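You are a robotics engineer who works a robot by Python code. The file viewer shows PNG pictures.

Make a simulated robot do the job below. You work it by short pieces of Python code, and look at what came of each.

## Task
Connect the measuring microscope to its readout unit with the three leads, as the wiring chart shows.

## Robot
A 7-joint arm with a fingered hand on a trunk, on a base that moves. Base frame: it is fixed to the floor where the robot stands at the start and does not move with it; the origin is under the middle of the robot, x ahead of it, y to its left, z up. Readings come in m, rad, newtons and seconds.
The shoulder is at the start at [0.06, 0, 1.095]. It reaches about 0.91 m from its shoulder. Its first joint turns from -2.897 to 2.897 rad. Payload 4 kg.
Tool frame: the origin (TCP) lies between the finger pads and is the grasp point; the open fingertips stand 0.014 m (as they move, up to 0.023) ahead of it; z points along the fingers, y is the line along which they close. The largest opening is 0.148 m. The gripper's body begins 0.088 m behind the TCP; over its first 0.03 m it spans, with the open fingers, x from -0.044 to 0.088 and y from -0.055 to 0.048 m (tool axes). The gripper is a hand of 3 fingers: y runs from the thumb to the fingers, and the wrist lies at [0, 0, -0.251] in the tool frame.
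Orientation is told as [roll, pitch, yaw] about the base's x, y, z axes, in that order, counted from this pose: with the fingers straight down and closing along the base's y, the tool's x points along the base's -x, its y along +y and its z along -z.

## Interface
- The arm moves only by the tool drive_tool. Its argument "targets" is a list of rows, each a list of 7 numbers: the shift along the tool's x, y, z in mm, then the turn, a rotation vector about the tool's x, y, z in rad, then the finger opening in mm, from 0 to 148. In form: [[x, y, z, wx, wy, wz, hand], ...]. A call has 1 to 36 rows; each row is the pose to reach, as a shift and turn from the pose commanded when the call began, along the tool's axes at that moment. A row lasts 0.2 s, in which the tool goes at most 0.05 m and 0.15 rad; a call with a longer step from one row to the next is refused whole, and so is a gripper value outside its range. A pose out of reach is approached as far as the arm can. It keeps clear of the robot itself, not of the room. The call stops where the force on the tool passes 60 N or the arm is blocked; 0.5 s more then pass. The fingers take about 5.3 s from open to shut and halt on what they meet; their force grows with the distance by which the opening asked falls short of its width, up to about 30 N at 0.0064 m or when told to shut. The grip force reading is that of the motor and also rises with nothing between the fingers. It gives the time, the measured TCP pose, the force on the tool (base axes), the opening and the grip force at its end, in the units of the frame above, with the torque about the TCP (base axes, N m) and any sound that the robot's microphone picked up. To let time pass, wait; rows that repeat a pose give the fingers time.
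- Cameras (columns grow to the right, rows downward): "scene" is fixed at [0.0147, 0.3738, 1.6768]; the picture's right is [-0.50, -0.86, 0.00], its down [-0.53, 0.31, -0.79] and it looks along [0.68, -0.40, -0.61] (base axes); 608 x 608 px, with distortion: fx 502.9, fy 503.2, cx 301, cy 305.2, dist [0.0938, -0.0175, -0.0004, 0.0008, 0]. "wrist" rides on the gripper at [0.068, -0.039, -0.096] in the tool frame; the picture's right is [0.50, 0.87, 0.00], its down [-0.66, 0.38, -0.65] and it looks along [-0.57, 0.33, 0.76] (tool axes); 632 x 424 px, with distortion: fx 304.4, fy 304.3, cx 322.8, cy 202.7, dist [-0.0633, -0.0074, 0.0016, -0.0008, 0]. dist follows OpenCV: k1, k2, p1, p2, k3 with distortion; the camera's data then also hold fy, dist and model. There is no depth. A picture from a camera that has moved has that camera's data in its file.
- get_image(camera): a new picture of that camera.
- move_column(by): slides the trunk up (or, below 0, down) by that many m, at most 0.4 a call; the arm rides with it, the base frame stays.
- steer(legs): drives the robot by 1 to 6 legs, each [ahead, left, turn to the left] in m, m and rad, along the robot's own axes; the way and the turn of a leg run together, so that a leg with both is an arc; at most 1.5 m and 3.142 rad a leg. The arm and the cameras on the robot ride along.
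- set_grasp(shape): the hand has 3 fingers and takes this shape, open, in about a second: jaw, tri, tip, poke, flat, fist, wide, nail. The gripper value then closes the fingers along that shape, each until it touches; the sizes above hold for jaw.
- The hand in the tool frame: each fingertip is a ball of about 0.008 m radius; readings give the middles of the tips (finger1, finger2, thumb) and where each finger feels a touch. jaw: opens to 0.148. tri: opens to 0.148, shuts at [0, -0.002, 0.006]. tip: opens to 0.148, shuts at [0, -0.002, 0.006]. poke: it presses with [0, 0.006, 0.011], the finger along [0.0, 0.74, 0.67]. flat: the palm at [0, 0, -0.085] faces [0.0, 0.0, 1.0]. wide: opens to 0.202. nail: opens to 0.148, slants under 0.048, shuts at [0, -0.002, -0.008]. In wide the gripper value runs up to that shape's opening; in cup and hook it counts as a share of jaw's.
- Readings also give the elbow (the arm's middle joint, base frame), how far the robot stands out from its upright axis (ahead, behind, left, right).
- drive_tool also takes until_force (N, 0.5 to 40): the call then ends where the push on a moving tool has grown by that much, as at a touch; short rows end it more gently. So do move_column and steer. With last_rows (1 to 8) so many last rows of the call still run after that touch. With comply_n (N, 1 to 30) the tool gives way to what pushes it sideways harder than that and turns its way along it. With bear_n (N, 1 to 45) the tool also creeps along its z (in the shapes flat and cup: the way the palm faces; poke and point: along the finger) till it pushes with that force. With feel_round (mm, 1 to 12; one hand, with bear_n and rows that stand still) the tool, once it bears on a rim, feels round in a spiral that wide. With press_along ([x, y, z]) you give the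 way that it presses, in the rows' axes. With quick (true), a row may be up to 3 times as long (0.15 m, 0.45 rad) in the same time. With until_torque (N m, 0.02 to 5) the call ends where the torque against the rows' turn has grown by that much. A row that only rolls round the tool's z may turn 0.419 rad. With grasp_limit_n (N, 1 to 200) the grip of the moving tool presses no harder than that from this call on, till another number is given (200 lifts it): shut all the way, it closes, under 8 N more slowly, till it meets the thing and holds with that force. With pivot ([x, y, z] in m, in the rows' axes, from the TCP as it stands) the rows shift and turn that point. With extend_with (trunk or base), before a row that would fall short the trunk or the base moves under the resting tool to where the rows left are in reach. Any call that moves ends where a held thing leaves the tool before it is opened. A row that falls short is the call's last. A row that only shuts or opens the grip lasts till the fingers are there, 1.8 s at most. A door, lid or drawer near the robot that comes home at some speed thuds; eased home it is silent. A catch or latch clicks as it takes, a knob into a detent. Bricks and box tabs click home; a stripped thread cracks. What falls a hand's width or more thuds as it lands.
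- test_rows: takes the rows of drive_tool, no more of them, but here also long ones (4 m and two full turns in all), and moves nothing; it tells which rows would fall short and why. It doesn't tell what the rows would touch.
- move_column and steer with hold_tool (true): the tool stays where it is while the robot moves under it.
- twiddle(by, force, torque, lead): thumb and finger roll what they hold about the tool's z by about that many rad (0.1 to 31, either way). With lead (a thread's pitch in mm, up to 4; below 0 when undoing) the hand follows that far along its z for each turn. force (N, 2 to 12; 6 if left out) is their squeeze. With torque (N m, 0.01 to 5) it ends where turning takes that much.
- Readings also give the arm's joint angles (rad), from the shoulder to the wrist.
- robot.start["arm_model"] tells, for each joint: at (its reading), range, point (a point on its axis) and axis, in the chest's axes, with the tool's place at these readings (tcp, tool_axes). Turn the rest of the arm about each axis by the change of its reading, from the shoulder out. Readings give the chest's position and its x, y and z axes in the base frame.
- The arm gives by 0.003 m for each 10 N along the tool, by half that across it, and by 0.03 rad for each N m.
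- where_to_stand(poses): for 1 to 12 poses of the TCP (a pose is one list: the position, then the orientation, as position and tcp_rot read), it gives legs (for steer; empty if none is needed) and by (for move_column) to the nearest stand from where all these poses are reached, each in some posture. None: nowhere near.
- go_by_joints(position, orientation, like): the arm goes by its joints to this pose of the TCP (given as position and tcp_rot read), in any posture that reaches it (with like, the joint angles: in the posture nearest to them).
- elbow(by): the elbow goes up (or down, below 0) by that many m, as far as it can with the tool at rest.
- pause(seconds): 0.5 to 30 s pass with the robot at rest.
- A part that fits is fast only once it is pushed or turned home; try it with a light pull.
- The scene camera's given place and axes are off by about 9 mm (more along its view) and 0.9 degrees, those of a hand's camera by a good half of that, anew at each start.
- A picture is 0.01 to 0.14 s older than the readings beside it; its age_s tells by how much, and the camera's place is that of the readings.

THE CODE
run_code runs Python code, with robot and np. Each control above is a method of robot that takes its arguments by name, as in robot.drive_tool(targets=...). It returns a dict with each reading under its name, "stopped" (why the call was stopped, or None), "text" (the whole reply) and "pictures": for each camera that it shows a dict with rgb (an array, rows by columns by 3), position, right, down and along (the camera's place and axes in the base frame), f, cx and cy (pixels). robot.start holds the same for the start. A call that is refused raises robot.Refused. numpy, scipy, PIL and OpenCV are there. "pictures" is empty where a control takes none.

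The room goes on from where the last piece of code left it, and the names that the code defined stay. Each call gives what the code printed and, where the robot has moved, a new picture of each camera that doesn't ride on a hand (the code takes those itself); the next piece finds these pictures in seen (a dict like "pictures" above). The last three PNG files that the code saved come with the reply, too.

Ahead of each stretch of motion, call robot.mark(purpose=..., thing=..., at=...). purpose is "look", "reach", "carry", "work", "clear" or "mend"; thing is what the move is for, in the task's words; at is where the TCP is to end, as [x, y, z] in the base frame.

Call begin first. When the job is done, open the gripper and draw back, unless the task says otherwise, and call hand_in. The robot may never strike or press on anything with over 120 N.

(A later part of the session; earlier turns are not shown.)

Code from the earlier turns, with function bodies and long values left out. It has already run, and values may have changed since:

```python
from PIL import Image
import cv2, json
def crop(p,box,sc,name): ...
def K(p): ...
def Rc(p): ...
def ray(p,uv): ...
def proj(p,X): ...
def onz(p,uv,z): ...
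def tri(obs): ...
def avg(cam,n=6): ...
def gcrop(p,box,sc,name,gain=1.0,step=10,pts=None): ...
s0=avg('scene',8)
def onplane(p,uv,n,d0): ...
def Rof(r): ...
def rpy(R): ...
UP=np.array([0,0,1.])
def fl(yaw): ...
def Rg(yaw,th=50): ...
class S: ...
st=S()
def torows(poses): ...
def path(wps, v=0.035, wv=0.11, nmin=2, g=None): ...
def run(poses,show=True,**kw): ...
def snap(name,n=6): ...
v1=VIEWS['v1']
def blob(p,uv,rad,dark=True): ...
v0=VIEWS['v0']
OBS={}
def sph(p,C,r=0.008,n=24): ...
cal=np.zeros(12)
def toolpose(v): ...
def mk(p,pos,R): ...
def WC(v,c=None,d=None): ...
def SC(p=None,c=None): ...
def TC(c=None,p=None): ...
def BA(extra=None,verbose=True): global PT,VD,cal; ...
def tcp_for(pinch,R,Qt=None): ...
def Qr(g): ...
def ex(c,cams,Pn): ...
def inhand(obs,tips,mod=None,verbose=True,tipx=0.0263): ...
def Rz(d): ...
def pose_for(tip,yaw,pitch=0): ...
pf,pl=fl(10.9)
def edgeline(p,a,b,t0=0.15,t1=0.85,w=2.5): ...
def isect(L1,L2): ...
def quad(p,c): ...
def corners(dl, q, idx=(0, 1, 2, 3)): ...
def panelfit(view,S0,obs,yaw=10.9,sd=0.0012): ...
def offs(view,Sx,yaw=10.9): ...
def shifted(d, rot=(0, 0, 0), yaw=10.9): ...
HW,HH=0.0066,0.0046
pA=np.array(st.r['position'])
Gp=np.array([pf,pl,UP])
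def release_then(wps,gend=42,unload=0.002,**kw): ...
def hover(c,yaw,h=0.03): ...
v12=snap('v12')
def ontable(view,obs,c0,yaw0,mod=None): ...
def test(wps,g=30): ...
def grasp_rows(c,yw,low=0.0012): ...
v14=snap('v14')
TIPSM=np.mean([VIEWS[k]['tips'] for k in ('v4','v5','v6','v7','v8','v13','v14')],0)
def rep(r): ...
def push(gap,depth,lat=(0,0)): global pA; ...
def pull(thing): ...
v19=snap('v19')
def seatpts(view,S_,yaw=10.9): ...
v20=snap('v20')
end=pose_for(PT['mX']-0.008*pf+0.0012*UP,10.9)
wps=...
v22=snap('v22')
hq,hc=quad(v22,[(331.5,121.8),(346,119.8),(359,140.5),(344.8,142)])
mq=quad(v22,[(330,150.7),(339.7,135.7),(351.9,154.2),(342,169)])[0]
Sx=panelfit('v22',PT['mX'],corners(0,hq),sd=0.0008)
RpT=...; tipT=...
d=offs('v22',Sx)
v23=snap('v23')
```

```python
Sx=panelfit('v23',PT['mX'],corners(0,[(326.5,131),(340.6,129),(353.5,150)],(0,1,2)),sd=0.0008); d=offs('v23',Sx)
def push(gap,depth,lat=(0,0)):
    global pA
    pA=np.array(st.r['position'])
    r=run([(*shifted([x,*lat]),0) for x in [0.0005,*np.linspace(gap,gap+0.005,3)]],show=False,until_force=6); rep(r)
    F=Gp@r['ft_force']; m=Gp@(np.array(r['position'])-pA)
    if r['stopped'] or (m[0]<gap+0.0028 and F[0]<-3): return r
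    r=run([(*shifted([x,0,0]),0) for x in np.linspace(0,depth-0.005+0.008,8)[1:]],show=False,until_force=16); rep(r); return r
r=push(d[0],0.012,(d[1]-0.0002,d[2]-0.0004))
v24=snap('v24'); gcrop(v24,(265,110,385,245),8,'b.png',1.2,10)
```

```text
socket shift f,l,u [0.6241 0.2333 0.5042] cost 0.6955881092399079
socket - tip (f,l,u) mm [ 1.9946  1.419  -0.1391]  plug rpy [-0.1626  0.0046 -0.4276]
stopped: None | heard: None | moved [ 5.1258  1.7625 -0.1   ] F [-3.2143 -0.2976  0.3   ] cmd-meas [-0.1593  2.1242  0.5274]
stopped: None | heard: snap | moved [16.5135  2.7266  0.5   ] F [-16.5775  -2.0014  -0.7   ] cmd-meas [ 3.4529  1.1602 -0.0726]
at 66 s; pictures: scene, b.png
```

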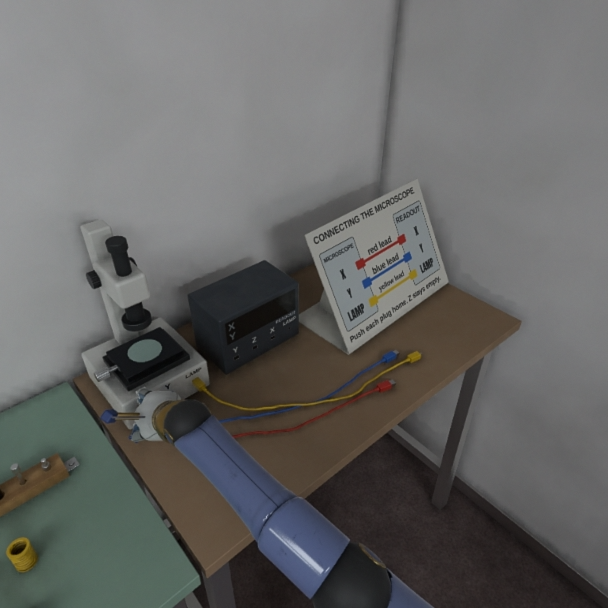

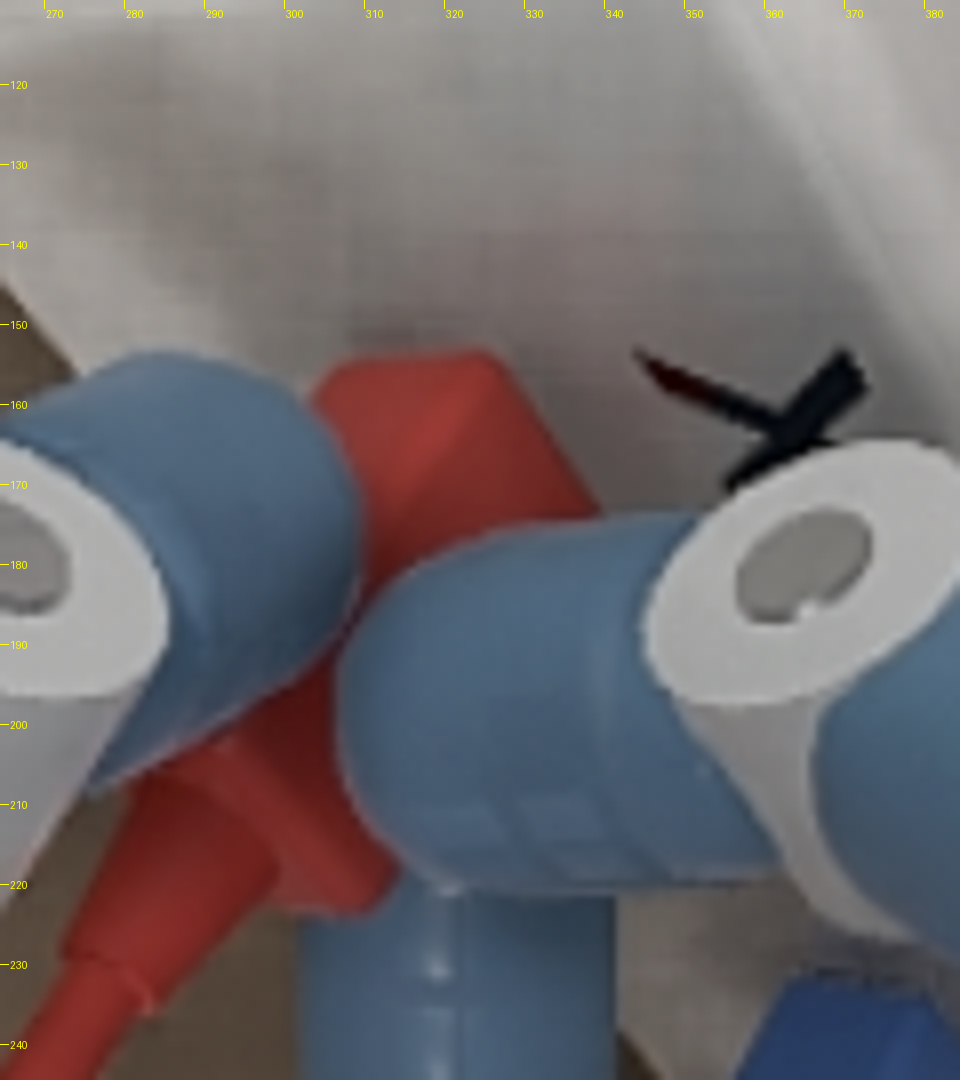

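```python
def pull(thing,x=None,lat=0):
    F=Gp@st.r['ft_force']; x=(3.3-F[0])/1900 if x is None else x
    robot.mark(purpose='work',thing='light pull on '+thing,at=list(st.p-x*pf))
    r=run([(*shifted([-x*a,lat*a,0]),0) for a in (0.45,0.8,1)],show=False); rep(r); return r
r=pull('red plug in microscope socket X',0.0098,-0.0008)
v25=snap('v25'); gcrop(v25,(265,110,385,245),8,'b.png',1.2,10)
s2=avg('scene',8); gcrop(s2,(340,335,440,410),11,'a.png',1.3,10)
```

```text
stopped: None | heard: None | moved [14.3452  1.5147 -0.6   ] F [ 3.5808  1.1435 -2.3   ] cmd-meas [-4.1788  1.5721  1.0274]
at 67 s; pictures: scene, b.png, a.png
```

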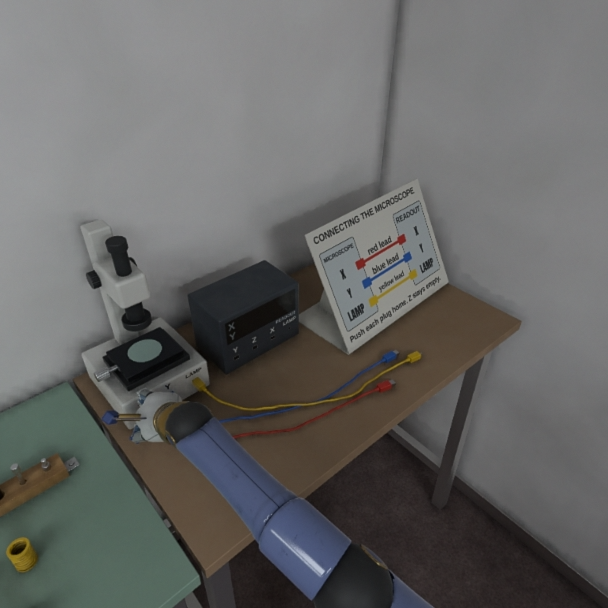

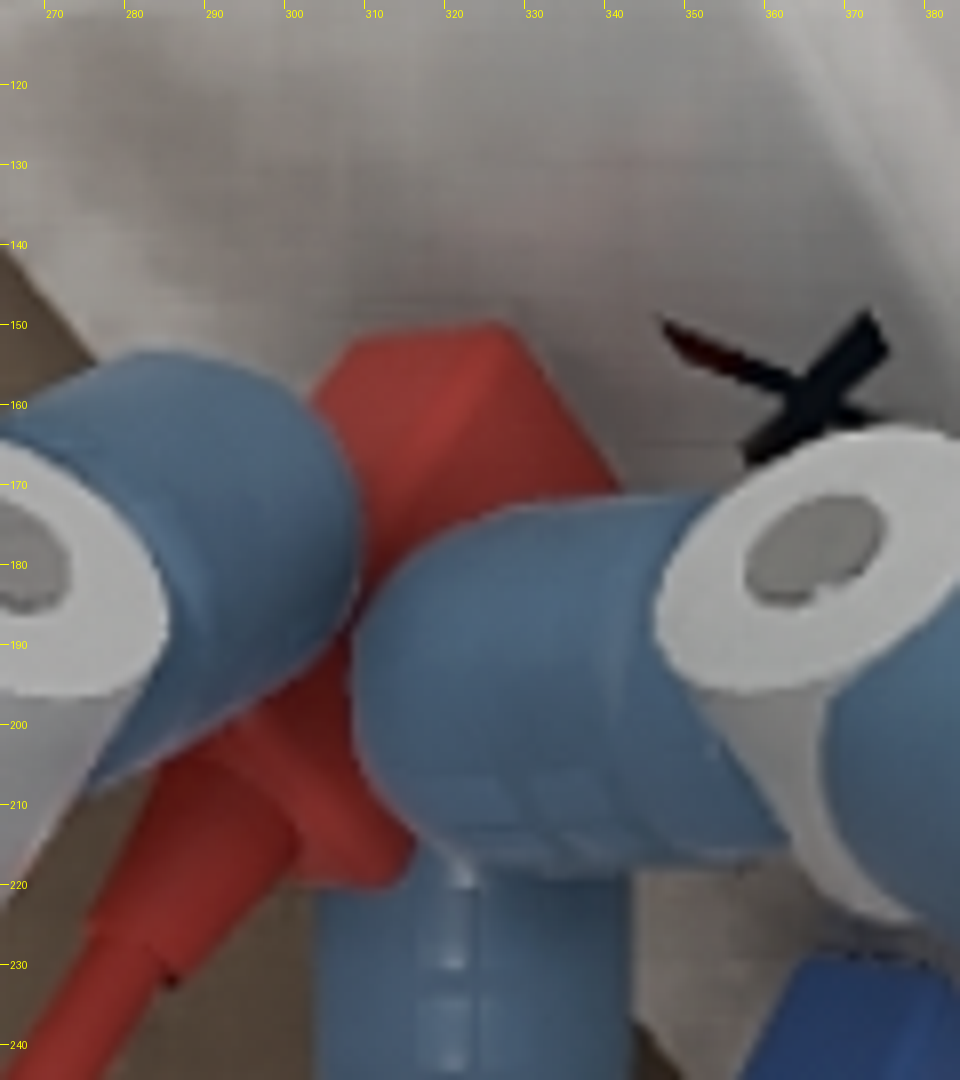

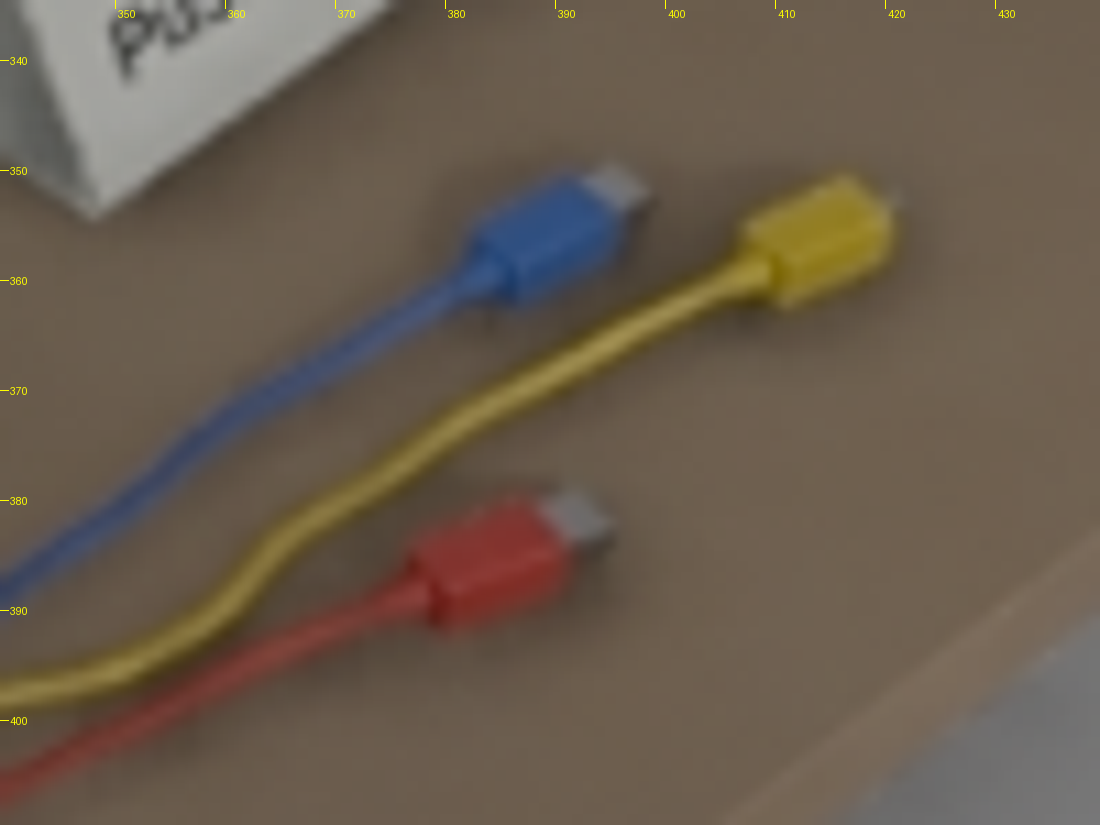

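```python
sc=SC()
for k,cs in {'blue':[(382.3,355.7),(391.5,350.3),(395.7,354),(386.5,359.7)],'yel':[(407,355),(416.5,350.5),(420.7,354.3),(410.5,359)],'red':[(376.3,384),(387,379.3),(390.7,383.5),(380,388.5)]}.items():
    q=np.array([onz(sc,uv,0.8723) for uv in cs]); dd=q[1]+q[2]-q[0]-q[3]; print(k,q.mean(0),np.degrees(np.arctan2(dd[1],dd[0])),np.linalg.norm(dd)/2); PT[k+'R']=q.mean(0)
FREE={k:PT[k+'R'].copy() for k in('blue','yel','red')}
print('yellow cord',np.array([onz(sc,uv,0.863) for uv in [(403,361),(390,368),(378,375),(365,384),(358,391),(348,396),(330,400)]]))
print('chart foot',onz(sc,(348,354),0.86),onz(sc,(449,283.5),0.86))
print('chart top-left',tri([(sc,(305,234.5)),(WC('v0'),(218,378))]))
gcrop(v20,(380,310,480,424),9,'a.png',2,10); gcrop(v1,(220,340,320,424),10,'b.png',2,10); gcrop(v0,(240,262,320,312),13,'c.png',2,10)
```

```text
blue [ 0.6644 -0.2238  0.8723] -81.70072267203 0.03020217968923737
yel [ 0.6368 -0.2735  0.8723] -88.37885392222456 0.029646309785580284
red [ 0.5976 -0.1574  0.8723] -89.94512300190283 0.028842652502969354
yellow cord [[ 0.6395 -0.246   0.863 ]
 [ 0.6362 -0.206   0.863 ]
 [ 0.6318 -0.1691  0.863 ]
 [ 0.6239 -0.1279  0.863 ]
 [ 0.6145 -0.1027  0.863 ]
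 [ 0.6134 -0.0758  0.863 ]
 [ 0.6231 -0.0363  0.863 ]]
chart foot [ 0.7248 -0.1511  0.86  ] [ 0.8232 -0.555   0.86  ]
chart top-left (array([ 0.8674, -0.1166,  1.1234]), [array([ 0.1, -0.5]), array([ 0.4, -0.5])])
at 67 s; pictures: a.png, b.png, c.png
```

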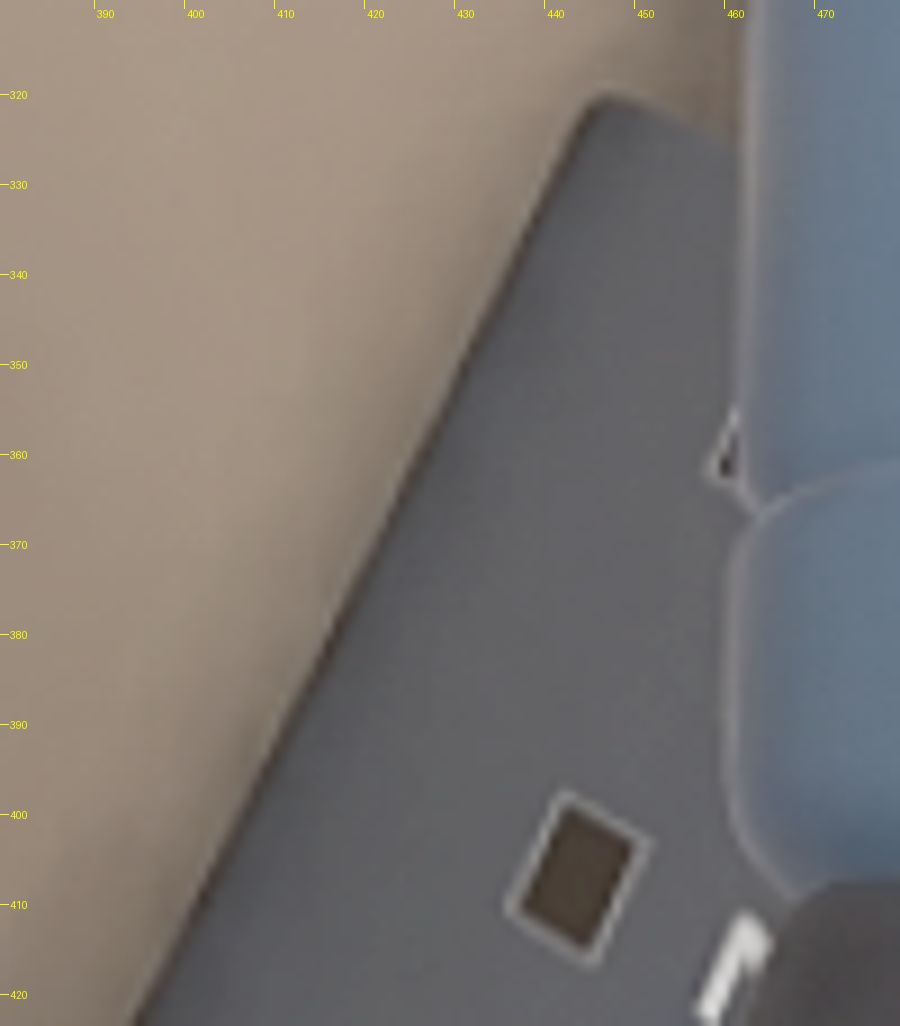

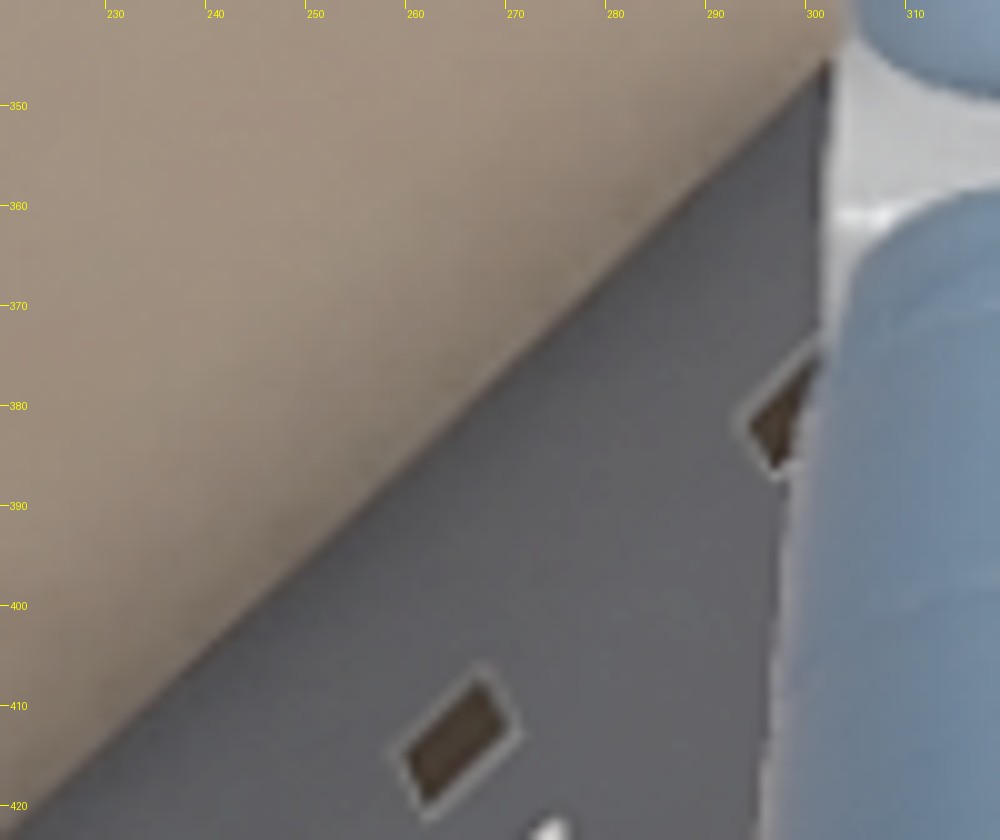

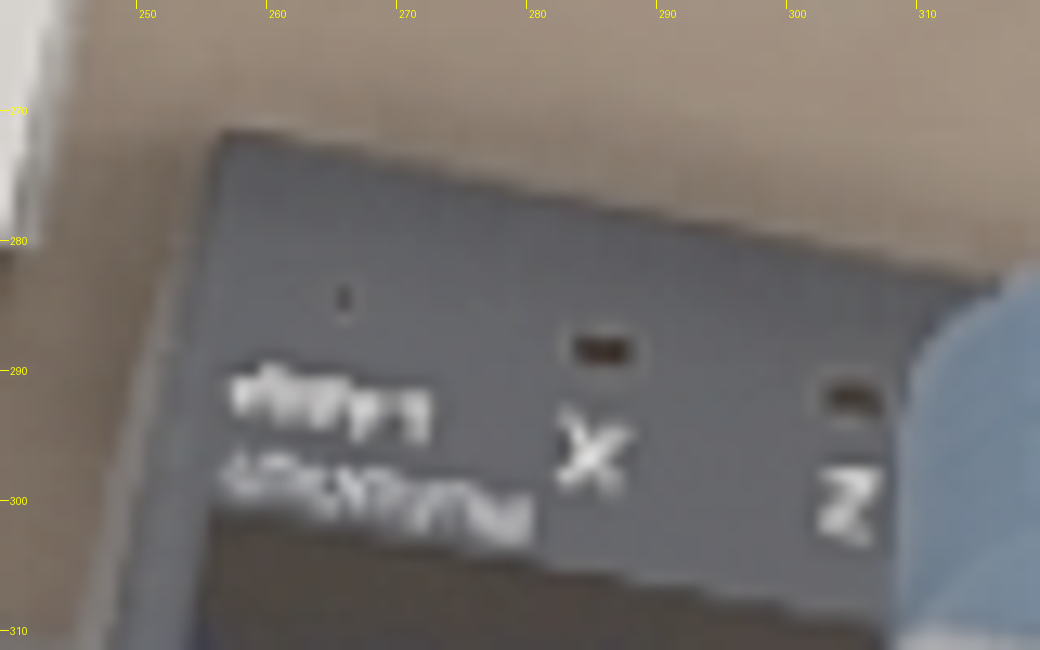

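```python
OBS['rZ'].update(v20=(443.7,407),v1=(265,413.6),v0=(305.2,292))
OBS['rLa']={'v0':(266,284.4),'s':(289,327.6)}
OBS['rYc']={'v1':(294.3,381.8),'v20':(459,362)}   # right-bottom corner of Y
gcrop(v12,(375,365,450,424),12,'a.png',2,10); gcrop(v14,(355,210,440,330),8,'b.png',2,10); gcrop(v19,(300,150,480,330),5,'c.png',2,10)
BA(ex,False); print(cal); 
for k in ('mX','mY','mL','rYc','rZ','rX','rLa'): print(k,PT[k])
print(onz(SC(),blob(s0,(236,357),4),PT['rZ'][2]))
e=np.array([onz(WC('v20'),uv,0.8635) for uv in [(444,322),(394.3,422)]]); print(e,np.degrees(np.arctan2(*(e[1]-e[0])[[1,0]]))+90)
e=np.array([onz(WC('v1'),uv,0.8635) for uv in [(302,345.5),(221,421.5)]]); print(e,np.degrees(np.arctan2(*(e[1]-e[0])[[1,0]]))+90)
e=np.array([onz(WC('v0'),uv,0.8635) for uv in [(315,282.7),(258,271.5)]]); print(e,np.degrees(np.arctan2(*(e[1]-e[0])[[1,0]]))+90)
e=np.array([onz(SC(),uv,0.8635) for uv in [(227,373.7),(297,333.7)]]); print(e,np.degrees(np.arctan2(*(e[1]-e[0])[[1,0]]))+90)
hp=hover(FREE['blue'],-81.7,0.03)
test([shifted([-0.035,0,0.035]),(np.array([0.66,0.06,0.96]),Rg(-40,50)),hp,hover(FREE['blue'],-81.7,0),pose_for([0.72,-0.03,0.93],-30),pose_for([0.82,0.098,0.897],10.9)])
```

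```text
[ 0.0021 -0.0002 -0.0002  0.0038 -0.0007  0.0081  0.0038 -0.0004  0.0049  0.0064 -0.002   0.008 ]
mX [0.765  0.3181 0.8977]
mY [0.7772 0.2596 0.8977]
mL [0.7894 0.2012 0.8977]
rYc [0.813  0.0908 0.8919]
rZ [0.8201 0.0452 0.8966]
rX [ 0.8305 -0.0056  0.8966]
rLa [ 0.8417 -0.0568  0.8955]
[0.8107 0.0959 0.8966]
[[0.7991 0.1192 0.8635]
 [0.8192 0.0067 0.8635]] 10.143031668327978
[[ 0.8027  0.1226  0.8635]
 [ 0.827  -0.0032  0.8635]] 10.923059947707628
[[ 0.8129  0.0697  0.8635]
 [ 0.8437 -0.0832  0.8635]] 11.397102135684577
[[ 0.8049  0.1235  0.8635]
 [ 0.8452 -0.0805  0.8635]] 11.17860484734581
10 every row is in reach
fingertips at the last pose, as now bent (base frame): [[0.788, 0.09, 0.912], [0.788, 0.078, 0.901], [0.784, 0.103, 0.9]]
at 67 s; pictures: scene, a.png, b.png, c.png
```

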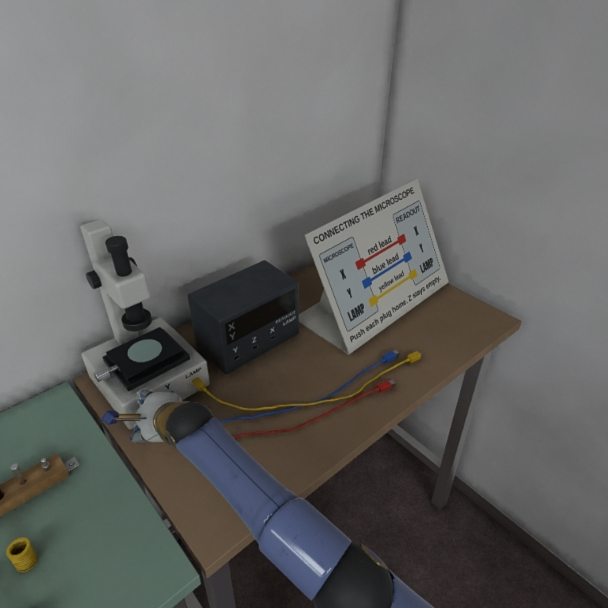

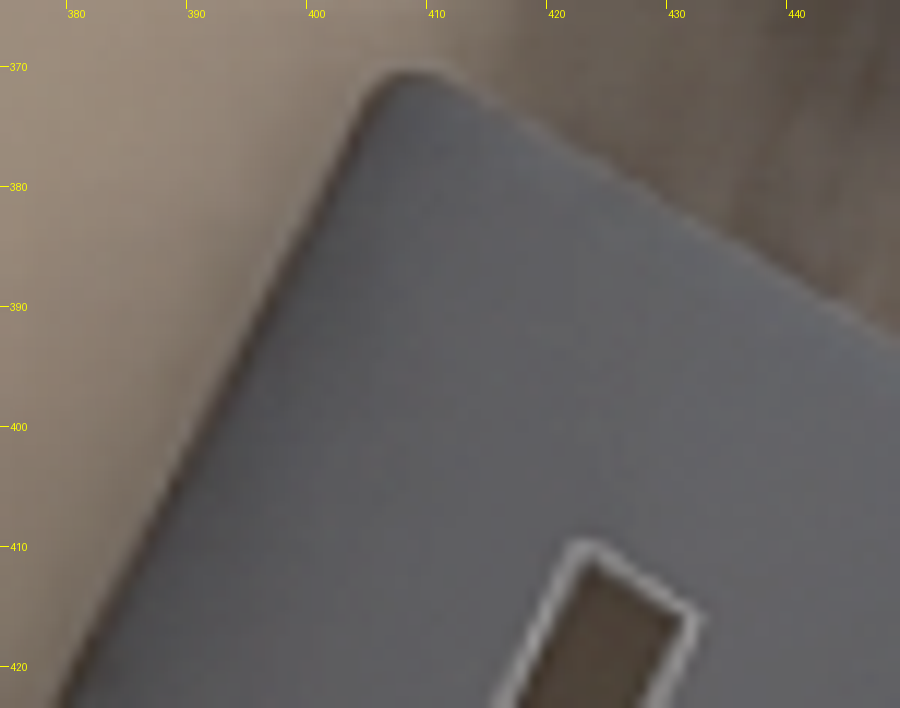

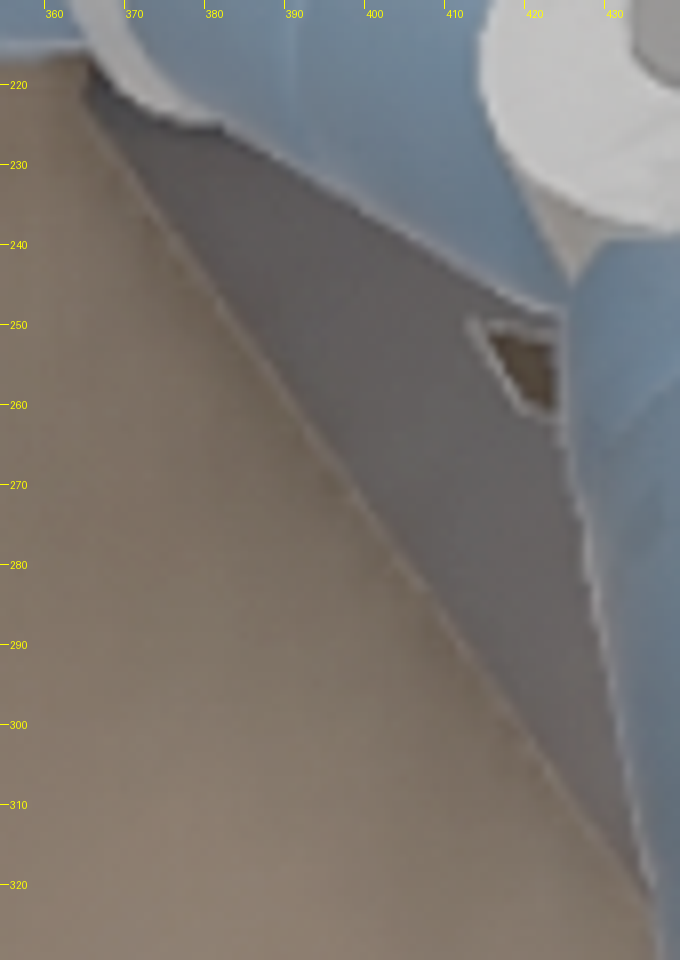

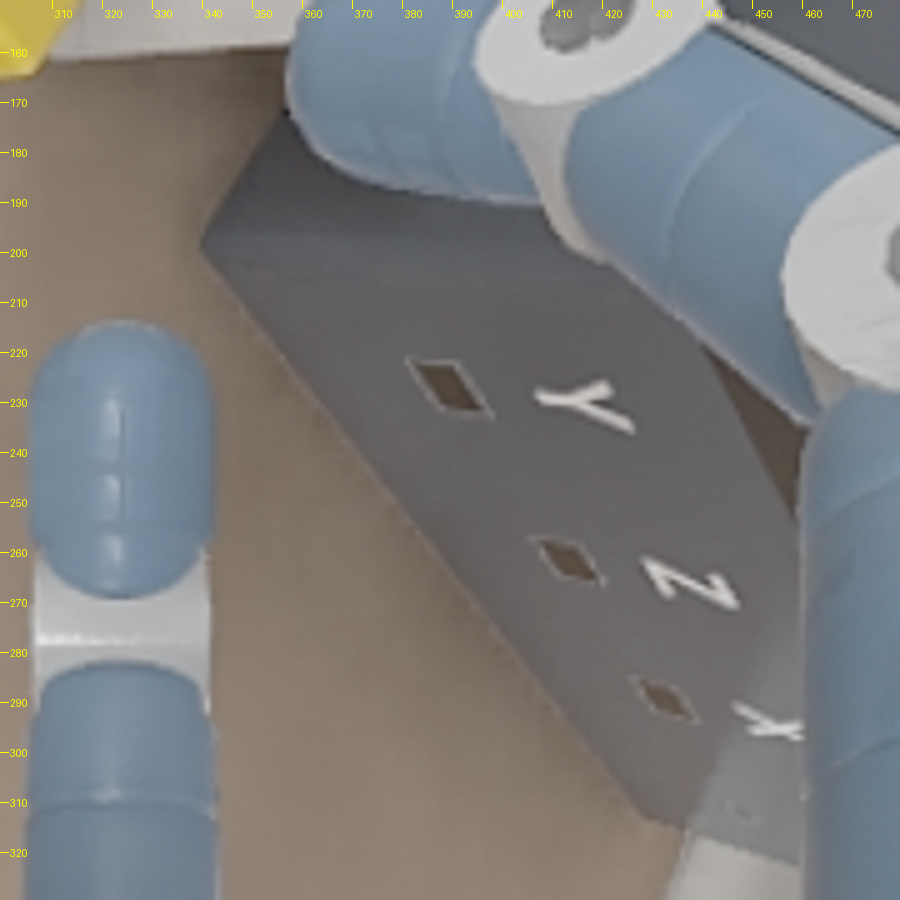

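```python
OBS.pop('rYc')
OBS['rY']={'v19':blob(v19,(389.5,227),8),'s':blob(s0,(236,357),4)}
OBS['rZ']['v19']=blob(v19,(413,261.5),7); OBS['rX']['v19']=blob(v19,(432.5,289.3),6); OBS['rLa']['v19']=(448.4,312.1)
OBS['rYc']={'v12':(423.5,411.2),'v14':(414.5,250.8)}
def ex2(c,cams,Pn):
    a,b,c_,d_=[Pn[k] for k in('rY','rZ','rX','rLa')]; l_=(a-d_)/np.linalg.norm(a-d_)
    return np.r_[ex(c,cams,Pn),(a+c_-2*b)/1e-4,(b+d_-2*c_)/1e-4,(Pn['rYc']-(a+HW*l_-HH*UP))/2e-4]
BA(ex2,False); print(cal)
for k in ('mX','mY','mL','rY','rZ','rX','rLa'): print(k,PT[k],{v:np.round(proj(SC() if v=='s' else WC(v),PT[k])[0]-uv,1).tolist() for v,uv in OBS[k].items()})
RY=np.degrees(np.arctan2(*(PT['rLa']-PT['rY'])[[1,0]]))+90; print(RY,np.linalg.norm(PT['rY']-PT['rZ']))
robot.mark(purpose='clear',thing='red plug in microscope socket X',at=list(shifted([-0.035,0,0.035])[0]))
r=run(release_then([shifted([-0.035,0,0.035])],gend=36,v=0.02),show=False); print(r['stopped'],r.get('heard'))
v26=snap('v26'); gcrop(v26,(260,90,420,260),6,'a.png',1.2,10,np.vstack([seatpts('v26',PT[k],11.5) for k in('mX','mY','mL')]))
hp=hover(FREE['blue'],-81.7,0.03)
robot.mark(purpose='reach',thing='blue lead, readout-end plug',at=list(hover(FREE['blue'],-81.7,0)[0]))
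r=run(path([(np.array([0.665,0.06,0.96]),Rg(-40,50)),hp],v=0.035,wv=0.115,g=36))
v27=snap('v27'); gcrop(v27,(0,0,632,424),2,'b.png',1.2,50); gcrop(v27,(260,90,360,200),9,'c.png',1.2,10)
```

```text
[ 0.0022 -0.     -0.0001  0.005  -0.002   0.0074  0.0035  0.0012  0.0046  0.0047 -0.0023  0.0075]
mX [0.7648 0.318  0.8977] {'v0': [-0.2, -0.3], 'v1': [-0.2, -0.4], 's': [0.2, 0.5], 'v7': [-0.1, 0.1], 'v8': [0.2, -0.1]}
mY [0.7771 0.2596 0.8977] {'v0': [-0.1, -0.2], 'v1': [-0.0, -0.1], 's': [-0.1, 0.3], 'v2': [-0.2, 0.1], 'v6': [0.1, -0.2]}
mL [0.7893 0.2013 0.8977] {'v0': [-0.1, -0.0], 'v1': [0.3, 0.2], 's': [-0.4, 0.2], 'v2': [0.2, 0.1], 'v8': [-0.4, 0.5], 'v11': [0.2, -0.1], 'v14': [0.1, -0.1]}
rY [0.8101 0.0959 0.8974] {'v19': [0.1, 0.1], 's': [-0.0, 0.0]}
rZ [0.82   0.0451 0.8974] {'v1': [0.1, 0.3], 's': [0.1, -0.1], 'v20': [0.1, 0.2], 'v0': [-0.1, 0.2], 'v19': [0.0, 0.0]}
rX [ 0.83   -0.0058  0.8974] {'v0': [0.0, -0.0], 's': [0.1, -0.0], 'v19': [0.2, 0.0]}
rLa [ 0.84   -0.0566  0.8975] {'v0': [0.1, 0.2], 's': [0.2, 0.1], 'v19': [-0.4, -0.1]}
11.073706784276567 0.05180823871075266
None None
t: 72.8
position: [0.6575, -0.1988, 0.9106]
tcp_rot: [0.532, 0.723, 2.436]
ft_force: [0.4, 0.8, 0.3]
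torque: [-0.01, 0.0, -0.02]
grip_width: 0.0357
grip_force: 0.1
shape: jaw
fingertips: [[0.0221, 0.0135, 0.0059], [-0.0224, 0.0136, 0.0063], [-0.0007, -0.0262, 0.0059]]
joint angles: [-0.463, 1.037, -1.431, 0.892, 0.346, 1.302, 2.047]
elbow: [0.3379, 0.0967, 0.9828]
joints allow a turn about the tool's z of: [1.047, -5.411]
trunk travel left (down, up): [-0.25, 0.34]
robot x, y, heading: [-0.0017, 0.0031, 0.004]
stands out: [0.746, 0.285, 0.319, 0.261]
chest position: [-0.0002, -0.0008, 0.815]
chest axes: [[1.0, 0.0, -0.0002], [0.0, 1.0, 0.0001], [0.0002, -0.0001, 1.0]]
meas-cmd [-2.715  -3.5606 -1.9292] [ 0.0046 -0.0008 -0.0079]
at 73 s; pictures: scene, a.png, b.png, c.png
```

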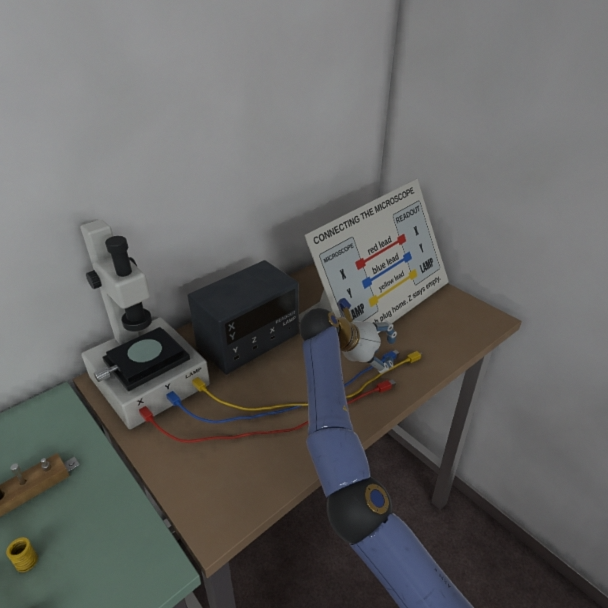

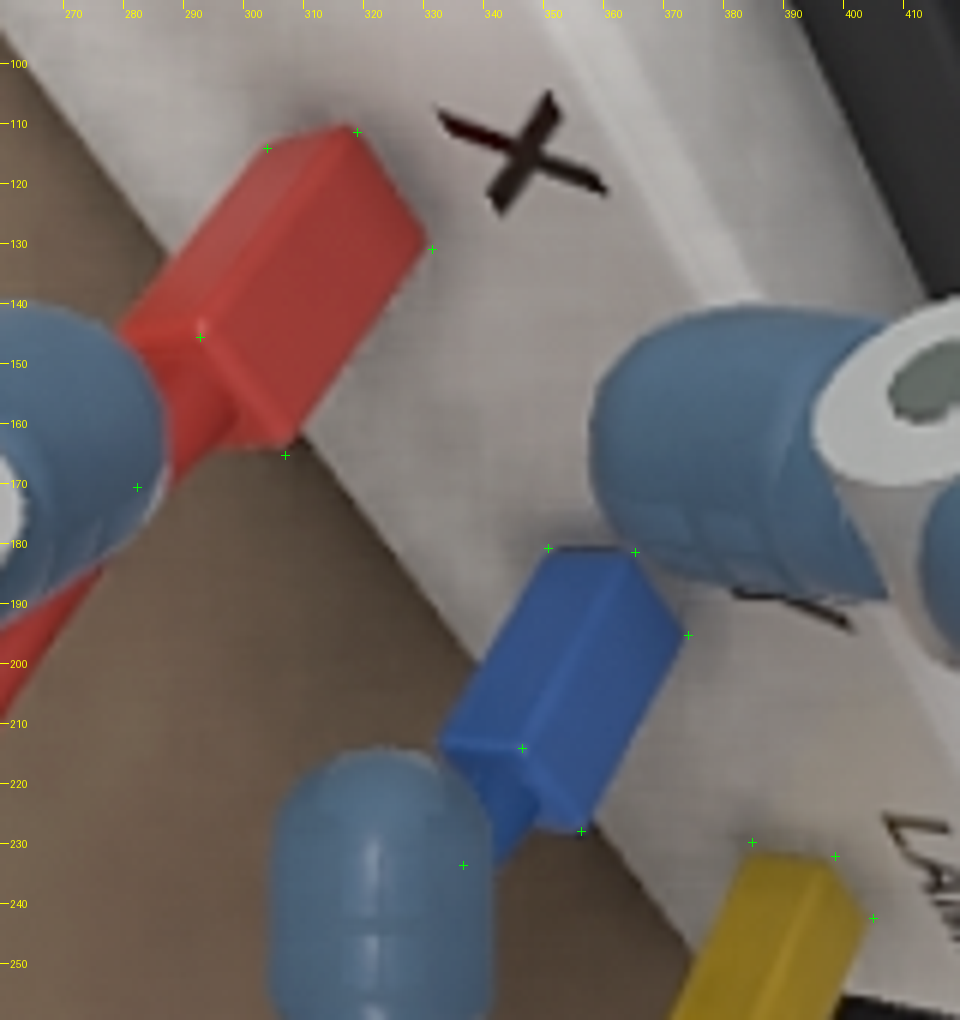

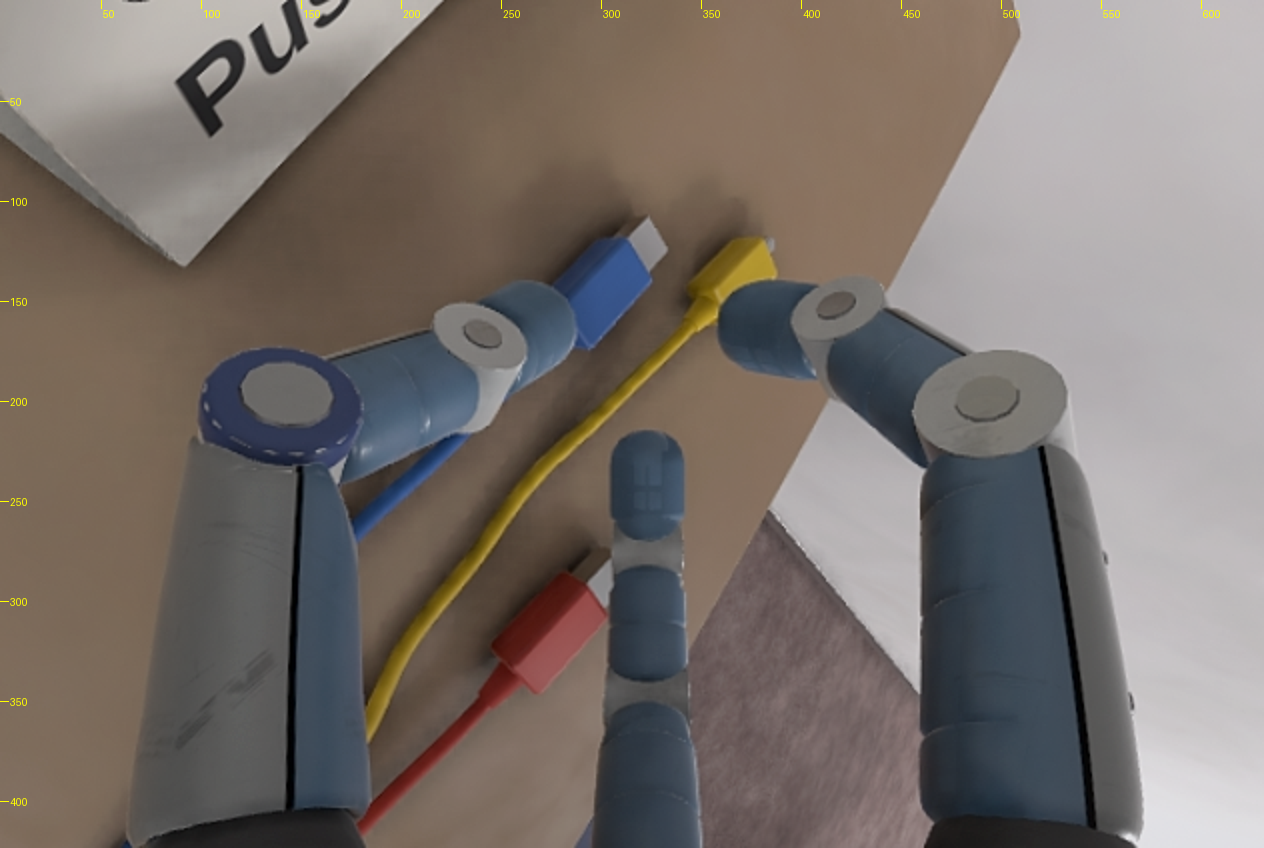

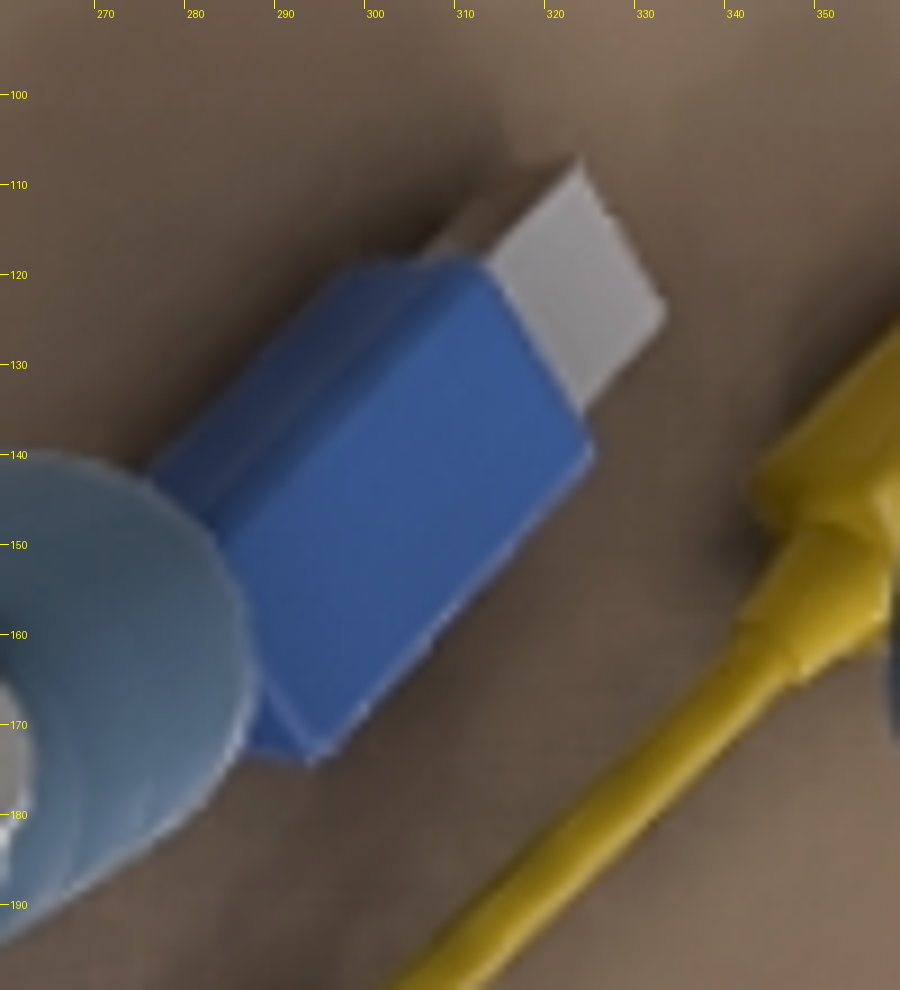

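```python
def rectify(view,S_,yaw,lr=(-0.03,0.03),ur=(-0.015,0.03),res=0.0001,df=0):
    cam=WC(view); f_,l_=fl(yaw); L,U=np.meshgrid(np.arange(lr[1],lr[0],-res),np.arange(ur[1],ur[0],-res))
    uv=proj(cam,(S_+df*f_+L[...,None]*l_+U[...,None]*UP).reshape(-1,3)).reshape(*L.shape,2).astype(np.float32)
    return cv2.remap(cam['rgb'],uv[...,0],uv[...,1],cv2.INTER_CUBIC)
ims=[rectify(v,PT['mL'],11.5) for v in('v14','v17','v18','v19','v22','v26')]
for im in ims:
    im[::50,::2]=(0,255,0); im[::2,::50]=(0,255,0)
Image.fromarray(np.vstack([np.hstack(ims[:3]),np.hstack(ims[3:])])).save('a.png')
c,yw=ontable('v27',{'t1':(324,107.3),'t2':(333.9,124.3),'b1':(313.3,118.6),'b2':(326,139.7),'b3':(295.3,174.8),'b4':(298.7,119)},FREE['blue'],-82)
f,l=fl(yw); print((np.array([onz(WC('v27'),uv,0.8628) for uv in [(330,177),(307,199),(272,232)]])-c)@np.array([f,l]).T*1000)
```

```text
plug [  0.6645  -0.2271   0.8662 -83.86  ] cost 1.7056292296544322 [-0.2  0.7  0.2  0.4 -0.  -0.9 -0.1 -0.8  0.4 -0.3 -0.3  0.9  0.3]
[[  8.7319 -32.5242]
 [-13.0446 -29.7475]
 [-42.056  -25.7961]]
at 73 s; pictures: a.png
```

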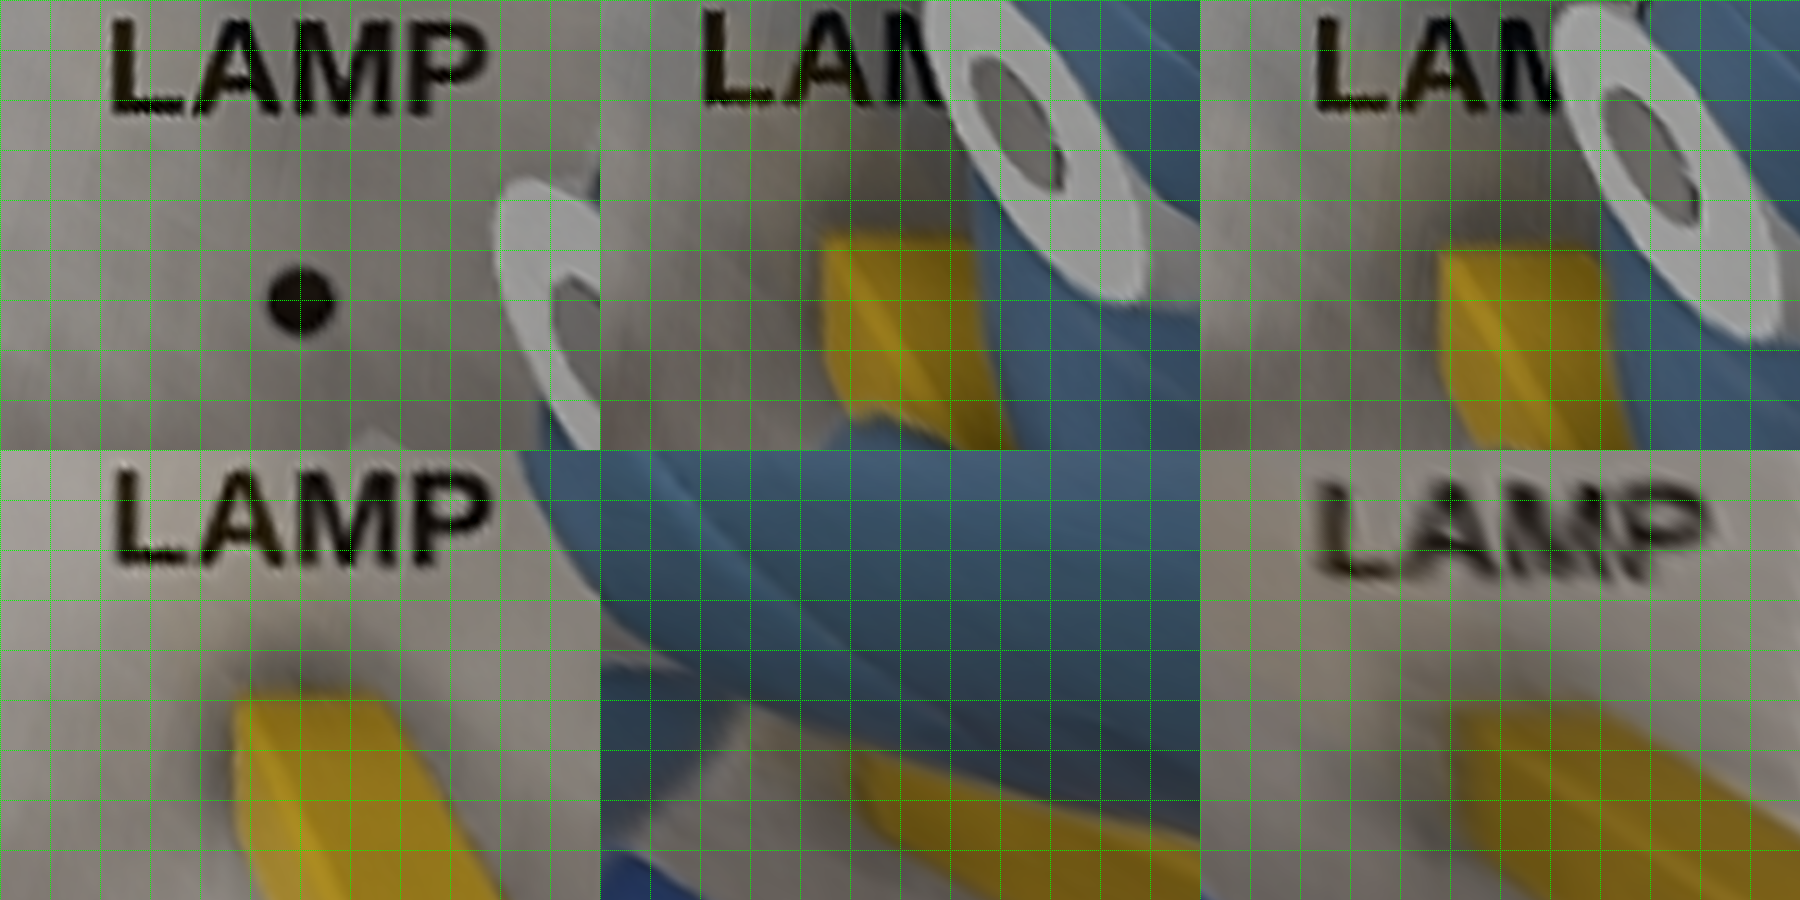

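```python
def sync(view,dz=0.0):
    cam=WC(view); st.p=cam['P']+UP*dz; st.R=cam['R']
sync('v27',0.0006)
r=run(grasp_rows(c,yw),grasp_limit_n=22)
v28=snap('v28'); gcrop(v28,(255,115,385,275),7,'a.png',1.3,10)
```

```text
t: 76.2
position: [0.666, -0.2187, 0.8786]
tcp_rot: [0.533, 0.728, 2.412]
ft_force: [-0.5, 0.3, 3.3]
torque: [-0.06, -0.07, -0.01]
grip_width: 0.0174
grip_force: 22.3
shape: jaw
fingertips: [[0.0024, 0.0032, 0.0005], [-0.0098, 0.0096, 0.0047], [-0.0002, -0.0138, 0.0038]]
touch: [[-0.0012, 0.0041, 0.0093], [-0.0077, 0.0044, 0.0045], [-0.0023, -0.0093, 0.0047]]
joint angles: [-0.421, 1.086, -1.405, 0.897, 0.36, 1.257, 2.082]
elbow: [0.3477, 0.0884, 0.9659]
joints allow a turn about the tool's z of: [1.047, -5.585]
trunk travel left (down, up): [-0.25, 0.34]
robot x, y, heading: [-0.0017, 0.0031, 0.004]
stands out: [0.755, 0.285, 0.319, 0.261]
chest position: [0.0008, 0.0001, 0.8142]
chest axes: [[1.0, 0.0, 0.0001], [0.0, 1.0, -0.0002], [-0.0001, 0.0002, 1.0]]
meas-cmd [ 2.1679  2.095  -0.5056] [ 0.0007 -0.0041  0.0051]
at 76 s; pictures: scene, a.png
```

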